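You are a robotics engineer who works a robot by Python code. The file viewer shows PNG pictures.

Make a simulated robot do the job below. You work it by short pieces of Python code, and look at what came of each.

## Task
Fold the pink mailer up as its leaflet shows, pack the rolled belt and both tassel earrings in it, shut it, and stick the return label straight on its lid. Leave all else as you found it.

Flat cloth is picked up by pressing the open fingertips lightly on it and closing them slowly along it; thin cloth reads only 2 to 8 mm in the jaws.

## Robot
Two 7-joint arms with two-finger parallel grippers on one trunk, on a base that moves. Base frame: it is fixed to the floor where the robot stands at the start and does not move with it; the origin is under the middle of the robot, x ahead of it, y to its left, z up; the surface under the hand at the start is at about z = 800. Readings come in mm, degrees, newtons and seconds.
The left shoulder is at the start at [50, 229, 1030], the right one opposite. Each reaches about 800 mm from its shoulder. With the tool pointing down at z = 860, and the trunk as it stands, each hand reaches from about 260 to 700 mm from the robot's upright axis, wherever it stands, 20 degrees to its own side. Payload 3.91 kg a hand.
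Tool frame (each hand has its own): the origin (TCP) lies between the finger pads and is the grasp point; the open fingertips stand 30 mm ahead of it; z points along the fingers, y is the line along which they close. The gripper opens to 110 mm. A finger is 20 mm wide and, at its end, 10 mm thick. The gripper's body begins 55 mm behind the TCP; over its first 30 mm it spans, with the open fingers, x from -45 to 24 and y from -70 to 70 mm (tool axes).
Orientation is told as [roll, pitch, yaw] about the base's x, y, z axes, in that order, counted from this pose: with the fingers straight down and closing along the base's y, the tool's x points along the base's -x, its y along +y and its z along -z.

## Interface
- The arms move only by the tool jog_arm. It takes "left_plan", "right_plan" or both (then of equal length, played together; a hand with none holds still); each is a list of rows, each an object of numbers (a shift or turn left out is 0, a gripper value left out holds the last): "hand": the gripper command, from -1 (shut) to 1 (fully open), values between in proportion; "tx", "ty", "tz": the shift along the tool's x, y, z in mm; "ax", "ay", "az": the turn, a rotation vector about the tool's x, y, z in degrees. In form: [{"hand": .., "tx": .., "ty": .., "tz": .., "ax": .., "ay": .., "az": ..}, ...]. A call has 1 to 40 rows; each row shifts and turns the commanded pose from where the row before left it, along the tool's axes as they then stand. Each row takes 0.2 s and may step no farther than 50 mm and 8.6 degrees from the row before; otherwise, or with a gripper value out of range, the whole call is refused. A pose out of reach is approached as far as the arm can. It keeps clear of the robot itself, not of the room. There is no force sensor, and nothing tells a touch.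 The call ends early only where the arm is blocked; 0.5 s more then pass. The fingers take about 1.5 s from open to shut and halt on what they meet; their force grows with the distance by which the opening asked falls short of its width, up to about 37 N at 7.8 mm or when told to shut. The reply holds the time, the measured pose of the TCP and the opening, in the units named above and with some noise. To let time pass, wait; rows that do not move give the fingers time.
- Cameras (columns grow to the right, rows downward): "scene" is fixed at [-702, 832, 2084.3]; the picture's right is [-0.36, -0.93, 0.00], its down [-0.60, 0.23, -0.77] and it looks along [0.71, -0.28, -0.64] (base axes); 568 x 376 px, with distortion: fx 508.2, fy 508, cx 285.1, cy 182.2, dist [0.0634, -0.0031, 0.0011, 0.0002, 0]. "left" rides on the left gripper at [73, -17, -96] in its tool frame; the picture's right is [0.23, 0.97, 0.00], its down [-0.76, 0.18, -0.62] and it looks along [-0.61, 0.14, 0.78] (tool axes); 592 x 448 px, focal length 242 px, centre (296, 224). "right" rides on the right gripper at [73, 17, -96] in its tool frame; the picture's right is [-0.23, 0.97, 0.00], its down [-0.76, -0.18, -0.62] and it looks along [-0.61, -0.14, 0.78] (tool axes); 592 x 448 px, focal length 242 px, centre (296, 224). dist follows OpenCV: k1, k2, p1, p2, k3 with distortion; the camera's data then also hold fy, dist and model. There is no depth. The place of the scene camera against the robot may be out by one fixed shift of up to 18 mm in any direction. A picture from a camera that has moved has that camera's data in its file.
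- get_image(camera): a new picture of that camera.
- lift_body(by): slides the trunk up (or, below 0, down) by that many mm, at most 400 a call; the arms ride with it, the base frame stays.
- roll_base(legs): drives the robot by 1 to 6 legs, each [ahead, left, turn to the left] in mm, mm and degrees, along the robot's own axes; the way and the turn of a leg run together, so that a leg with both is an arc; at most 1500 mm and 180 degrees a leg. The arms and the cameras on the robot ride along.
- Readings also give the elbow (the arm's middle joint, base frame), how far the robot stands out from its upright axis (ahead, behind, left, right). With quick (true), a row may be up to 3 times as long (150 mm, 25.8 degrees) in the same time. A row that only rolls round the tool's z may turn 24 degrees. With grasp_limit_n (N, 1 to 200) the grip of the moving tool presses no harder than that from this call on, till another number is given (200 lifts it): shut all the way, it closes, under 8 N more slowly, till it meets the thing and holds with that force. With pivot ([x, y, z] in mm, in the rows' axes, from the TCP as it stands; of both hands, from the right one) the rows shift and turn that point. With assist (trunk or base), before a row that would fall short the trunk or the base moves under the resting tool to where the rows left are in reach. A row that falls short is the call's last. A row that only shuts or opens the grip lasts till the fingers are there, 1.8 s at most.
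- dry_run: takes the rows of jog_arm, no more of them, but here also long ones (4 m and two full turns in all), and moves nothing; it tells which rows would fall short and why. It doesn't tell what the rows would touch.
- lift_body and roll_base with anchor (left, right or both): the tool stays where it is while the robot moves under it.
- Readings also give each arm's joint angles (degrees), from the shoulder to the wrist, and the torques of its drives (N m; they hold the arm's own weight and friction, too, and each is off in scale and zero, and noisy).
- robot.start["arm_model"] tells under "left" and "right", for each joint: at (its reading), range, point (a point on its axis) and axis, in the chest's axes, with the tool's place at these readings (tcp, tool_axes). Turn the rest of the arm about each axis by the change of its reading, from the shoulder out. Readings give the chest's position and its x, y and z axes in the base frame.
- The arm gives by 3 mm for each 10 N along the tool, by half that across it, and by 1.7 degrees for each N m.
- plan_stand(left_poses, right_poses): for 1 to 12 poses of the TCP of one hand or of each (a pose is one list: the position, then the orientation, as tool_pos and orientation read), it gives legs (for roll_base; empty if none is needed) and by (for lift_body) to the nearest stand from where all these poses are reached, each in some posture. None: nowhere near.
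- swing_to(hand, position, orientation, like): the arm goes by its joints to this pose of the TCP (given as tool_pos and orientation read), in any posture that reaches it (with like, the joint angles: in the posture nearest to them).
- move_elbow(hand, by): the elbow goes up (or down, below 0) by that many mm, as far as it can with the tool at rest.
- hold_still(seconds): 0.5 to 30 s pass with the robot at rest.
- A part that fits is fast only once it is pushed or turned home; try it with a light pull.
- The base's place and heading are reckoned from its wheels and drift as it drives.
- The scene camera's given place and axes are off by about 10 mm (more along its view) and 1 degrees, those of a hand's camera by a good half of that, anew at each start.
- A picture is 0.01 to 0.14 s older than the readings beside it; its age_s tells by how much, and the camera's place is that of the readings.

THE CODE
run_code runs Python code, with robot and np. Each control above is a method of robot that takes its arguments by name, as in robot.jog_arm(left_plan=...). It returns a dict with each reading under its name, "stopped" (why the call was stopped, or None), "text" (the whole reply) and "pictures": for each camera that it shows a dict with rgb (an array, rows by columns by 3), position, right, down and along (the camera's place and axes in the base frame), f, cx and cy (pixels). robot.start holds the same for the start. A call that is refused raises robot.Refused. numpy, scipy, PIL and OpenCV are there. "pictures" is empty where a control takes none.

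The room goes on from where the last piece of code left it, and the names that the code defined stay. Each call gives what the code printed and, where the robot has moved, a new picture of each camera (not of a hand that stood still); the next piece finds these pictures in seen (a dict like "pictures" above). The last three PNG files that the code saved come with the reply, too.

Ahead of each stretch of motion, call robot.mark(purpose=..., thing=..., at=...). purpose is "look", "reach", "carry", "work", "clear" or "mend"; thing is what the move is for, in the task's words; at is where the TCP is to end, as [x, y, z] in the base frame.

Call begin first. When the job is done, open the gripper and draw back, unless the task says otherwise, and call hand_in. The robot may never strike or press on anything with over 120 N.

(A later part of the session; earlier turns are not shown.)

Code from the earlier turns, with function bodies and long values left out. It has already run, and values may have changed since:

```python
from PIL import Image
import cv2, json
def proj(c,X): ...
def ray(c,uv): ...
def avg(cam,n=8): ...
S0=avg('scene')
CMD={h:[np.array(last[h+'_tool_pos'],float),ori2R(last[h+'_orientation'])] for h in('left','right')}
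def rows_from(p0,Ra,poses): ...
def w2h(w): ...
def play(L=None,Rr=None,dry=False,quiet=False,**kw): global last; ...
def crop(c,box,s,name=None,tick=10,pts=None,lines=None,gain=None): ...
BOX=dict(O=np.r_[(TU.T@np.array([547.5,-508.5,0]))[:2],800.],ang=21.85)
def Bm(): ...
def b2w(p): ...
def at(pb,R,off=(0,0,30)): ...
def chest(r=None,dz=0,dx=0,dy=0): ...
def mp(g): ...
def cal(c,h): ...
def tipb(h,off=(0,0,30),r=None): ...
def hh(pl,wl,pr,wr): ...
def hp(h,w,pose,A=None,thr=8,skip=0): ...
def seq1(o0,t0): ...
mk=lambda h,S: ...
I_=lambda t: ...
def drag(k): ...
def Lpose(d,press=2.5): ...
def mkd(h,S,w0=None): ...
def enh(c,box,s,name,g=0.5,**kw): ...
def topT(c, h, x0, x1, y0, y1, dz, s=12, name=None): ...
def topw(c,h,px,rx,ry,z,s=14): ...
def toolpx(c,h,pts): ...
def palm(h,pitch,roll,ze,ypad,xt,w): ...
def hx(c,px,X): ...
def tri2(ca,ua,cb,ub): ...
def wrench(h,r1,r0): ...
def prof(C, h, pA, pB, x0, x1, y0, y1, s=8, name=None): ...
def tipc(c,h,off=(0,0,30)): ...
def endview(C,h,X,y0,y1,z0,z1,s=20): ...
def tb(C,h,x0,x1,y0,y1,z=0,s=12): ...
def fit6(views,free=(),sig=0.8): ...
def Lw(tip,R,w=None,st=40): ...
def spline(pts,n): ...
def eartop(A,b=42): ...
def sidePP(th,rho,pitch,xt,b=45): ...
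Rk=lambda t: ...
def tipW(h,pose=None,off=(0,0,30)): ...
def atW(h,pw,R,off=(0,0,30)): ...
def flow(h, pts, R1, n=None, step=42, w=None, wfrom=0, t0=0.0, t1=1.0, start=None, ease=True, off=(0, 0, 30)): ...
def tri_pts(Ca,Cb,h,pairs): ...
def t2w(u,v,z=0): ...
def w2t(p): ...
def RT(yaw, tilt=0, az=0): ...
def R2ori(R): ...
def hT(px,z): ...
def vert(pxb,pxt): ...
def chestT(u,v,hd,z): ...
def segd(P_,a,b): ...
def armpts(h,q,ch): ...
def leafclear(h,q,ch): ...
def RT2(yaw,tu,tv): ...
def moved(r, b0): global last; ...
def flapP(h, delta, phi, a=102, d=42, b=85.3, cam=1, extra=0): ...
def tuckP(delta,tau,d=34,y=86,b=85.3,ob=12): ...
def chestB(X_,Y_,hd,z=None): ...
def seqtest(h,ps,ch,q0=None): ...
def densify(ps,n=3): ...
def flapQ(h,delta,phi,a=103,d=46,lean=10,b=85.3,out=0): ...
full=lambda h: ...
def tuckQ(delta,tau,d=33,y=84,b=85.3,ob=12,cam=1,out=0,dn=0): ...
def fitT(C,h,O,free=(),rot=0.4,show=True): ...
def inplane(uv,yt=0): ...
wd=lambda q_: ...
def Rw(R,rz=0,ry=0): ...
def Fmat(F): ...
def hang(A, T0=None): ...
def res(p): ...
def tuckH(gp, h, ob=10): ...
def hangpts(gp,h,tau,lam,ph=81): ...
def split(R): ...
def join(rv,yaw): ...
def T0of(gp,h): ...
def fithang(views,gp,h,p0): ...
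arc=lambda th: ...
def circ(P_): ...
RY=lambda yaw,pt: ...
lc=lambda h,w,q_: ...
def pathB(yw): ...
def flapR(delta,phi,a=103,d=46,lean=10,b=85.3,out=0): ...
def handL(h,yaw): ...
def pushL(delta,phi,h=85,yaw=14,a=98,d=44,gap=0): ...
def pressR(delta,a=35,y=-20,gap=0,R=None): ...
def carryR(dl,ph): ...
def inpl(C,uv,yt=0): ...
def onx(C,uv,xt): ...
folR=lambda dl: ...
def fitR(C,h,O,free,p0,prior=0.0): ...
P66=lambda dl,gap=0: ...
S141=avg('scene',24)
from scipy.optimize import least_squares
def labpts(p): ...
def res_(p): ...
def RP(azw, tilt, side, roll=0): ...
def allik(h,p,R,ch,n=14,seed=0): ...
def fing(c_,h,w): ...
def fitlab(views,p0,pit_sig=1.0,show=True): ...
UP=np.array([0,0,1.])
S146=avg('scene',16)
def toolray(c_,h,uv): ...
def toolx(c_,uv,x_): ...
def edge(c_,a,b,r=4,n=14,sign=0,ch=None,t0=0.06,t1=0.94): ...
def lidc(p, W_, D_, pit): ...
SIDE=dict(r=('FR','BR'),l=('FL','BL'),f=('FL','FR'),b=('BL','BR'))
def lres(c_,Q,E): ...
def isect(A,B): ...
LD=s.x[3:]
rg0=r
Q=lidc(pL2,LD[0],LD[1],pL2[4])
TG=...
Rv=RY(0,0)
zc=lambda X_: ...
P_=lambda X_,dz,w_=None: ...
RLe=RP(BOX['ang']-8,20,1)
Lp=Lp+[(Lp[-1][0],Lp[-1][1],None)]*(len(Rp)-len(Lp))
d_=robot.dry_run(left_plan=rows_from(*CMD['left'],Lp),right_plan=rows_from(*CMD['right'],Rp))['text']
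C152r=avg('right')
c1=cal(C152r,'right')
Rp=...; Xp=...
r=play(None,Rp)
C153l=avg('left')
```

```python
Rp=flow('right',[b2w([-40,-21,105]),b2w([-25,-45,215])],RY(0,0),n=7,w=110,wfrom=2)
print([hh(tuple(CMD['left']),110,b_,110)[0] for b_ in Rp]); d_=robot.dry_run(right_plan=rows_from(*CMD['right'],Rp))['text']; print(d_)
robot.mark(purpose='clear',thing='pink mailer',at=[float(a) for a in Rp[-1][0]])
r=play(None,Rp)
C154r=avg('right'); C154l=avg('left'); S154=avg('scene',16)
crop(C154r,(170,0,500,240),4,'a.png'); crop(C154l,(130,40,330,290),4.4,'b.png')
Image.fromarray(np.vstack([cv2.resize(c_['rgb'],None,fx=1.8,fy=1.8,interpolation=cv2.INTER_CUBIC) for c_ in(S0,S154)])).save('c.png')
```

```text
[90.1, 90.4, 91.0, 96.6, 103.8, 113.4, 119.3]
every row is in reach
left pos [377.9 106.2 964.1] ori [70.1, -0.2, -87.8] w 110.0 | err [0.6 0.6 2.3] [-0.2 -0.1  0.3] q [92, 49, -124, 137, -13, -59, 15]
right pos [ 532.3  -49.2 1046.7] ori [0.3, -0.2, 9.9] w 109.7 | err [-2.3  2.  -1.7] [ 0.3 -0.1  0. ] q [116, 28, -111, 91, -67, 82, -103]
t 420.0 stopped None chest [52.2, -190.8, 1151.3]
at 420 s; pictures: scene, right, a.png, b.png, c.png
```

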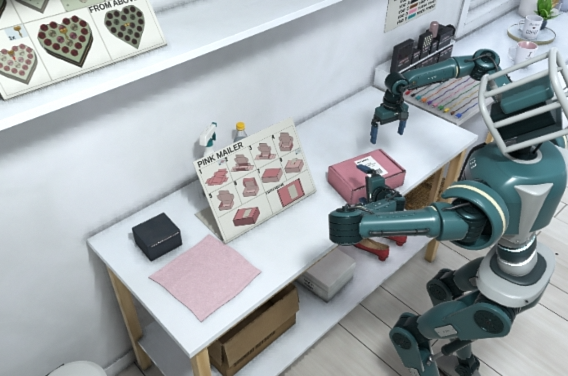

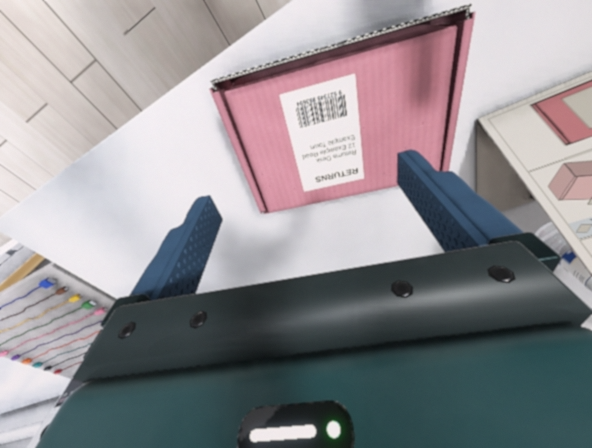

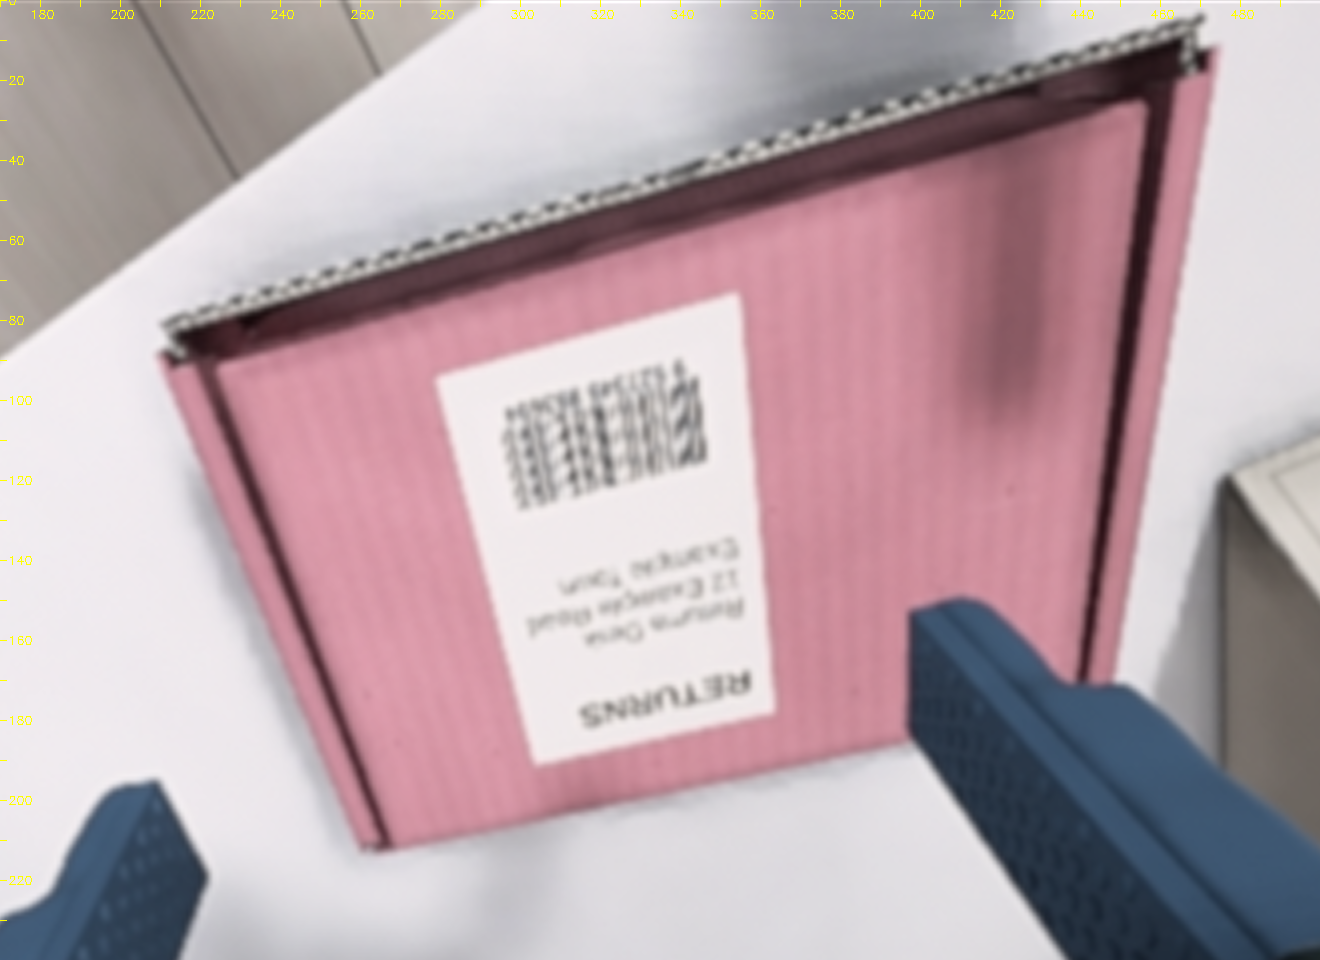

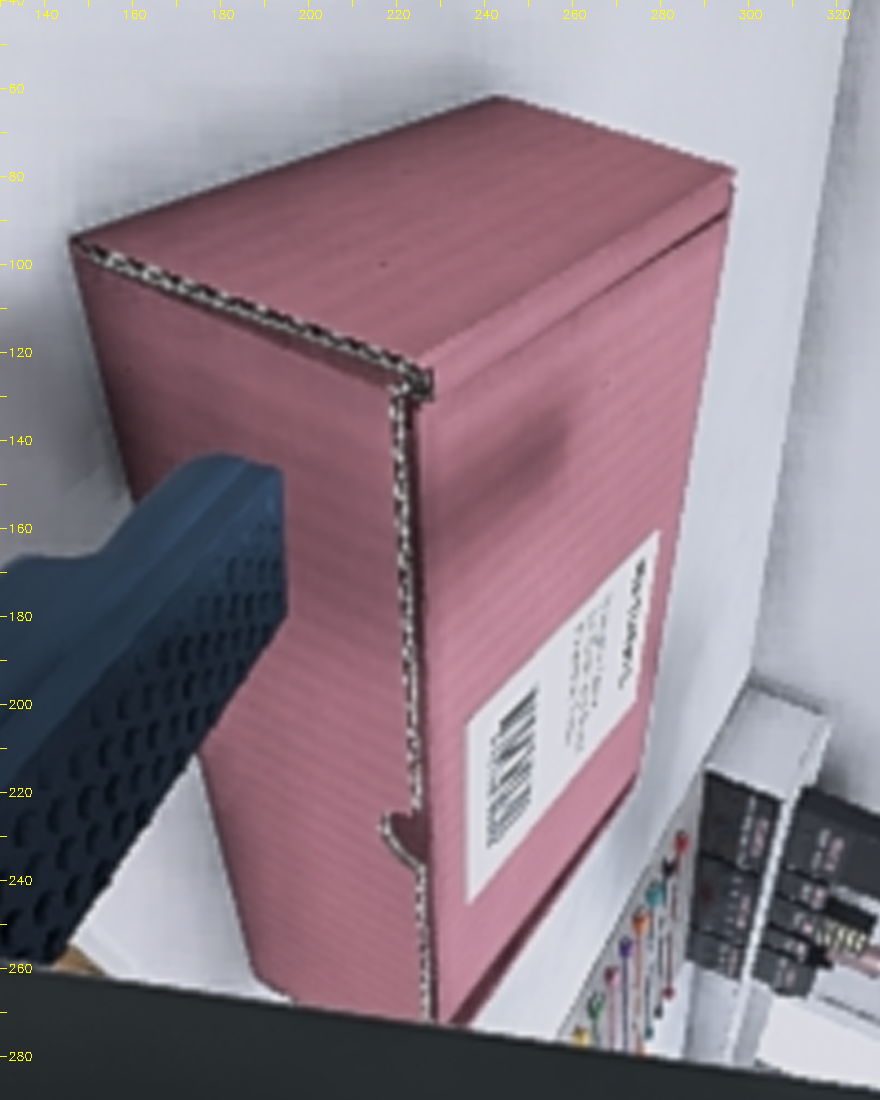

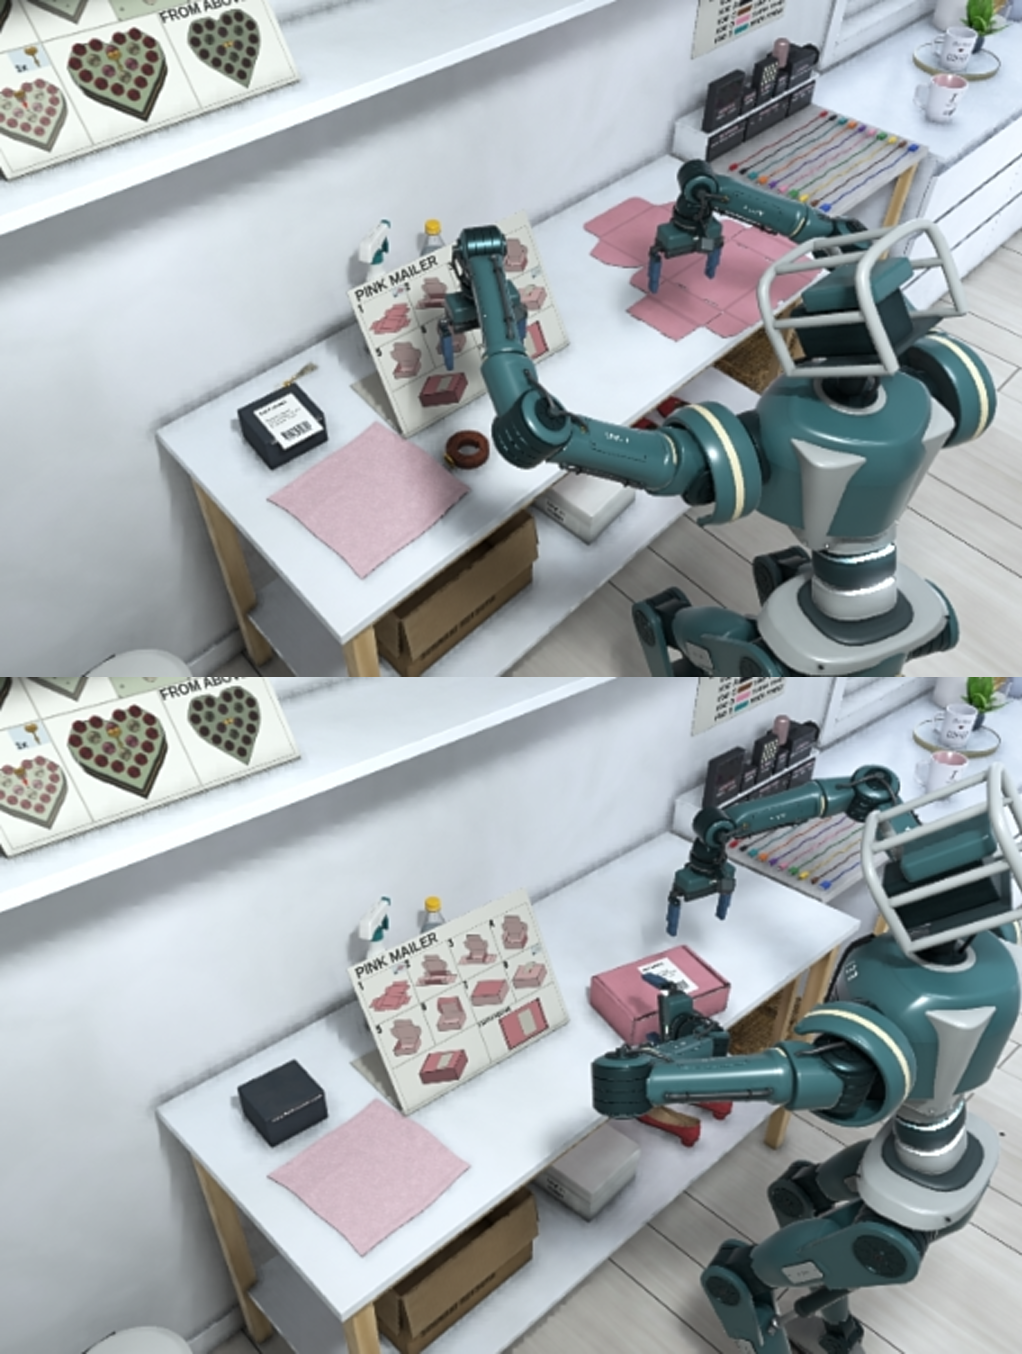

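```python
c1=cal(C154r,'right')
E3=dict(r=edge(C154r,(224.5,92),(267,211),3,sign=-1),l=edge(C154r,(439.5,165),(456,26),3,sign=-1),f=edge(C154r,(456,25),(224.5,91.5),3,sign=-1),b=edge(C154r,(268,212),(394,185.5),3,sign=-1,ch=(1,-1,0)))
s=least_squares(lambda p:np.array(lres(c1,lidc(p[:4],LD[0],LD[1],p[4]),E3)),[81,0,74,0,1.8]); print(s.x.round(2),np.abs(s.fun).max().round(2)); pL3=s.x
cn=[(279,93.5),(303.5,191.5),(364,178),(354.5,72.5)]
EE=[edge(C154r,cn[i],cn[(i+1)%4],3,sign=-1,ch=(0,1,0)) for i in range(4)]; print([e[1] for e in EE])
Q=lidc(pL3,LD[0],LD[1],pL3[4]); ex=(Q['BL']-Q['FL']); ex/=np.linalg.norm(ex); ey=(Q['BL']-Q['BR']); ey/=np.linalg.norm(ey); nn=np.cross(ex,ey); cc=sum(Q.values())/4
def onlid(uv):
    d=ray(c1,uv); X_=c1['position']+d*((cc-c1['position'])@nn)/(d@nn); return np.array([(X_-cc)@ex,(X_-cc)@ey])
K_=np.array([onlid(isect(EE[i-1][0],EE[i][0])) for i in range(4)]); print(K_.round(1),'centre',K_.mean(0).round(1),'angle',np.degrees(np.arctan2(*((K_[1]-K_[0])+(K_[2]-K_[3]))[[1,0]])).round(2))
print(hp('left',110,tuple(CMD['left']),thr=120),hp('right',110,tuple(CMD['right']),thr=200))
d=np.abs(S154['rgb'].astype(float)/S154['rgb'][:100,:250].mean()-S0['rgb'].astype(float)/S0['rgb'][:100,:250].mean()).mean(2)
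Image.fromarray(cv2.resize(np.clip(d*500,0,255).astype(np.uint8),None,fx=2,fy=2)).save('a.png')
```

```text
[77.54 -1.47 75.81 -0.11  1.95] 0.21
[np.float64(0.07), np.float64(0.07), np.float64(0.15), np.float64(0.07)]
[[-58.6 -56.3]
 [ 53.7 -55.9]
 [ 53.2  19.3]
 [-58.9  19. ]] centre [ -2.7 -18.5] angle 0.15
{'base': (115.8, 2), 'f': (69.8, 2), 'lid': (85.6, 2), 't': (85.8, 2), 'efL': (71.3, 2), 'oL': (72.7, 2), 'sL': (76.5, 2), 'iL': (77.9, 2), 'dL': (92.3, 2), 'table': np.float64(90.9)} {'f': (150.3, 0), 'b': (173.5, 0), 'lid': (145.5, 2), 't': (151.5, 0), 'efL': (175.1, 0), 'ebL': (180.7, 0), 'oL': (173.3, 0), 'sL': (168.5, 0), 'iL': (169.3, 0), 'dL': (171.9, 0), 'efR': (146.2, 2), 'ebR': (152.8, 2), 'oR': (142.3, 2), 'sR': (140.7, 2), 'iR': (141.8, 2), 'dR': (146.5, 2)}
at 420 s; pictures: a.png
```

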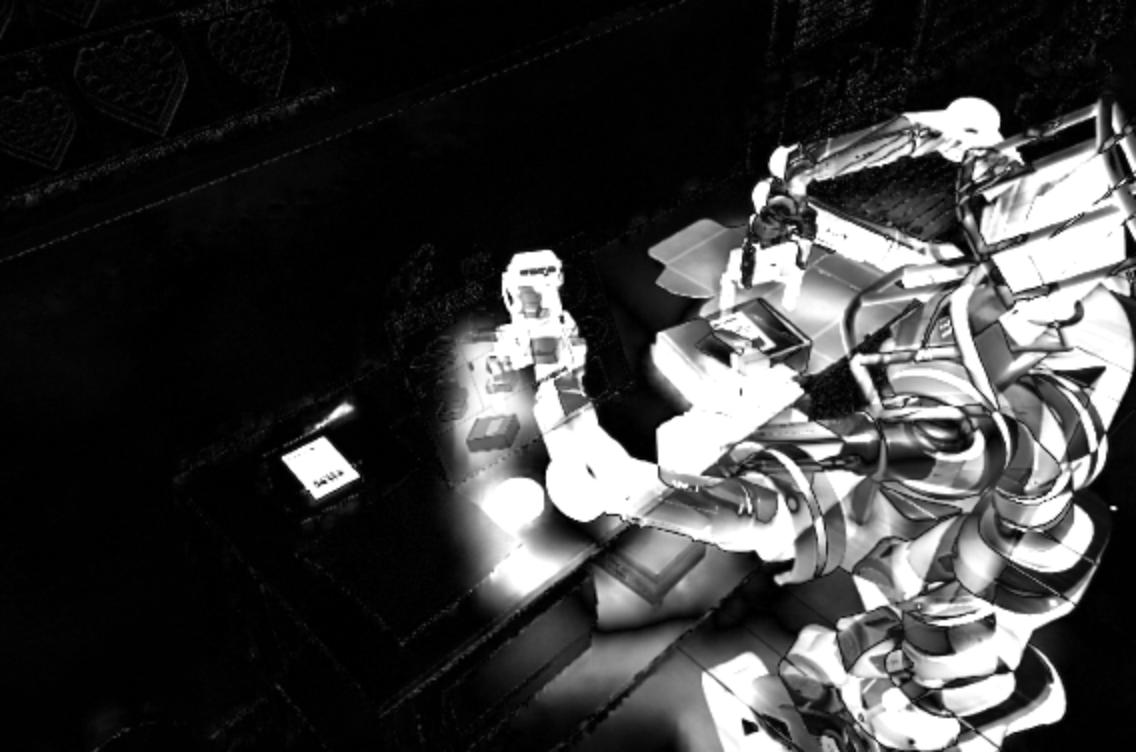

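```python
Lp=flow('left',[tipW('left')+45*UP+5*Bm()[:,1],tipW('left')+90*UP+15*Bm()[:,1]],CMD['left'][1],n=4)
d_=robot.dry_run(left_plan=rows_from(*CMD['left'],Lp))['text']; print(d_,[hh(a_,110,tuple(CMD['right']),110)[0] for a_ in Lp])
if 'every row is in reach' in d_:
    robot.mark(purpose='clear',thing='pink mailer',at=[float(a) for a in Lp[-1][0]])
    r=play(Lp)
S155=avg('scene',16)
Image.fromarray(np.hstack([crop(c_,(440,180,568,340),3) for c_ in(S141,S146,S155)])).save('a.png')
crop(S155,(300,120,430,220),8,'b.png')
```

```text
every row is in reach [118.1, 120.1, 125.3, 128.4]
left pos [ 374.2  122.8 1053.5] ori [70.1, -0.2, -87.8] w 110.0 | err [-0.6  2.4  1.7] [-0.2 -0.1  0.3] q [111, 56, -121, 143, 9, -53, 7]
right pos [ 532.3  -49.3 1046.8] ori [0.4, -0.2, 9.9] w 109.7 | err [-2.3  1.9 -1.6] [ 0.4 -0.1  0. ] q [116, 28, -111, 91, -67, 82, -103]
t 421.2 stopped None chest [54.1, -190.9, 1150.0]
at 421 s; pictures: scene, left, a.png, b.png
```

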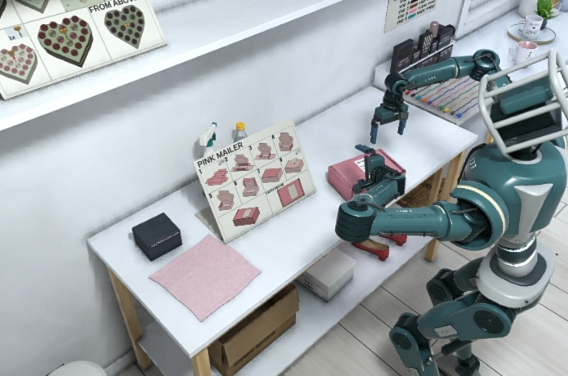

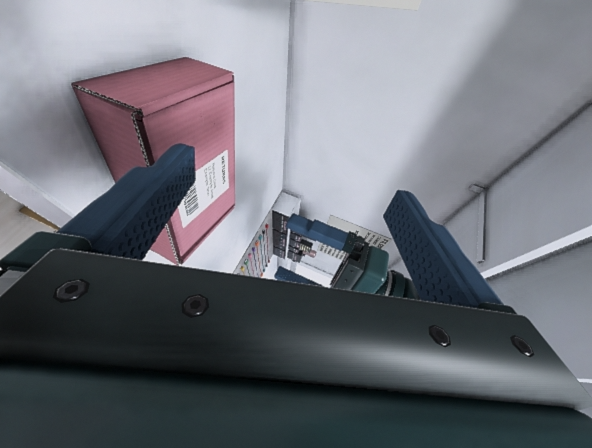

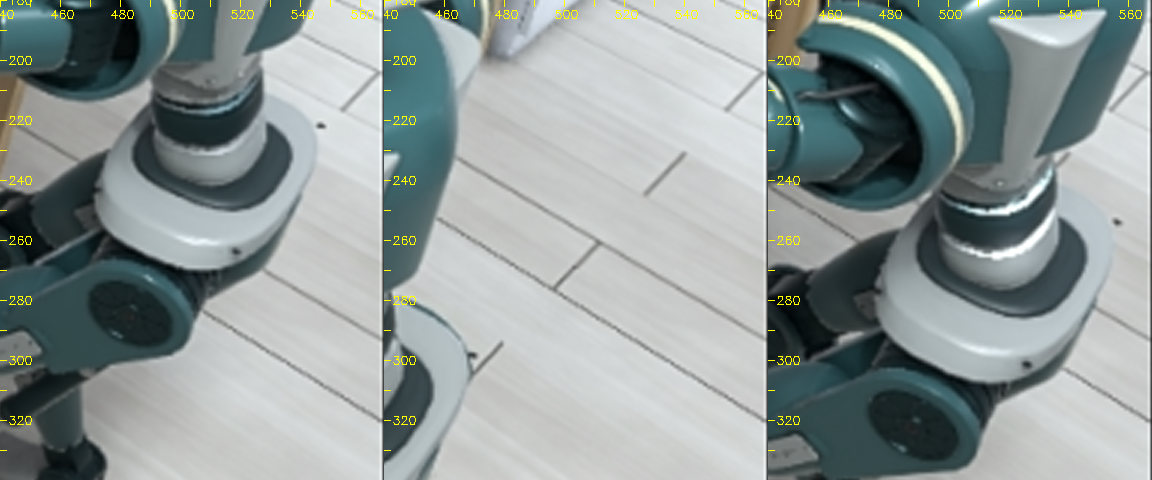

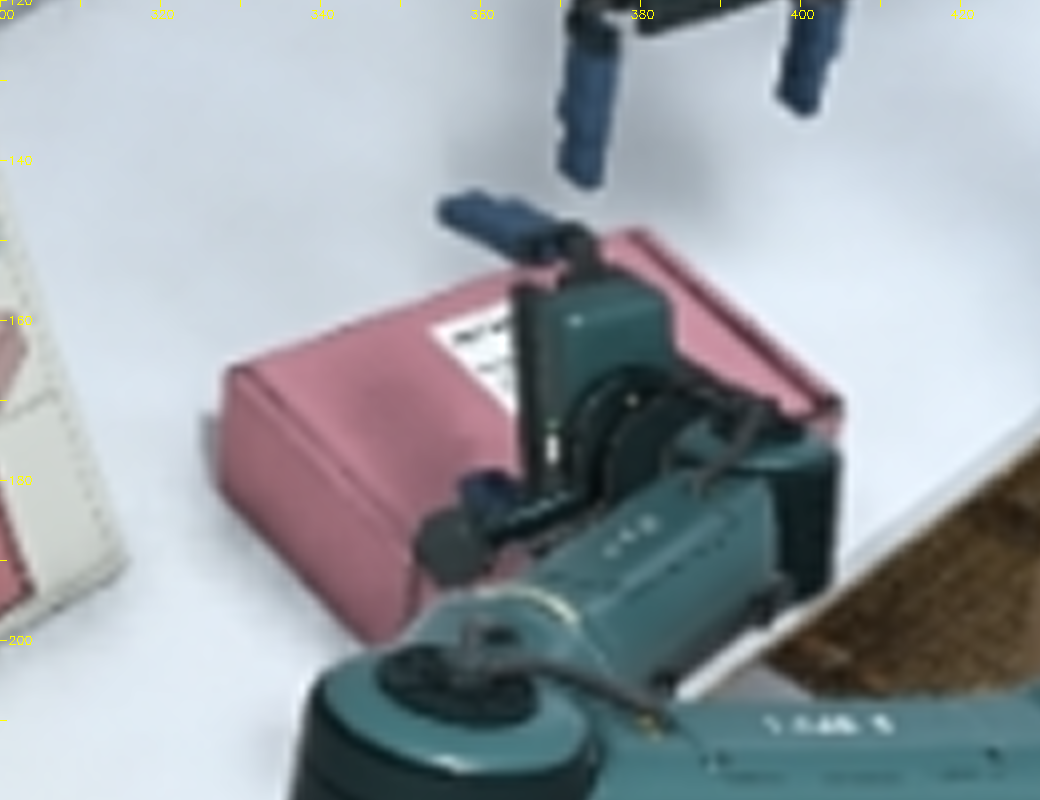

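Request:
hand_in()

```text
Handed in.
```

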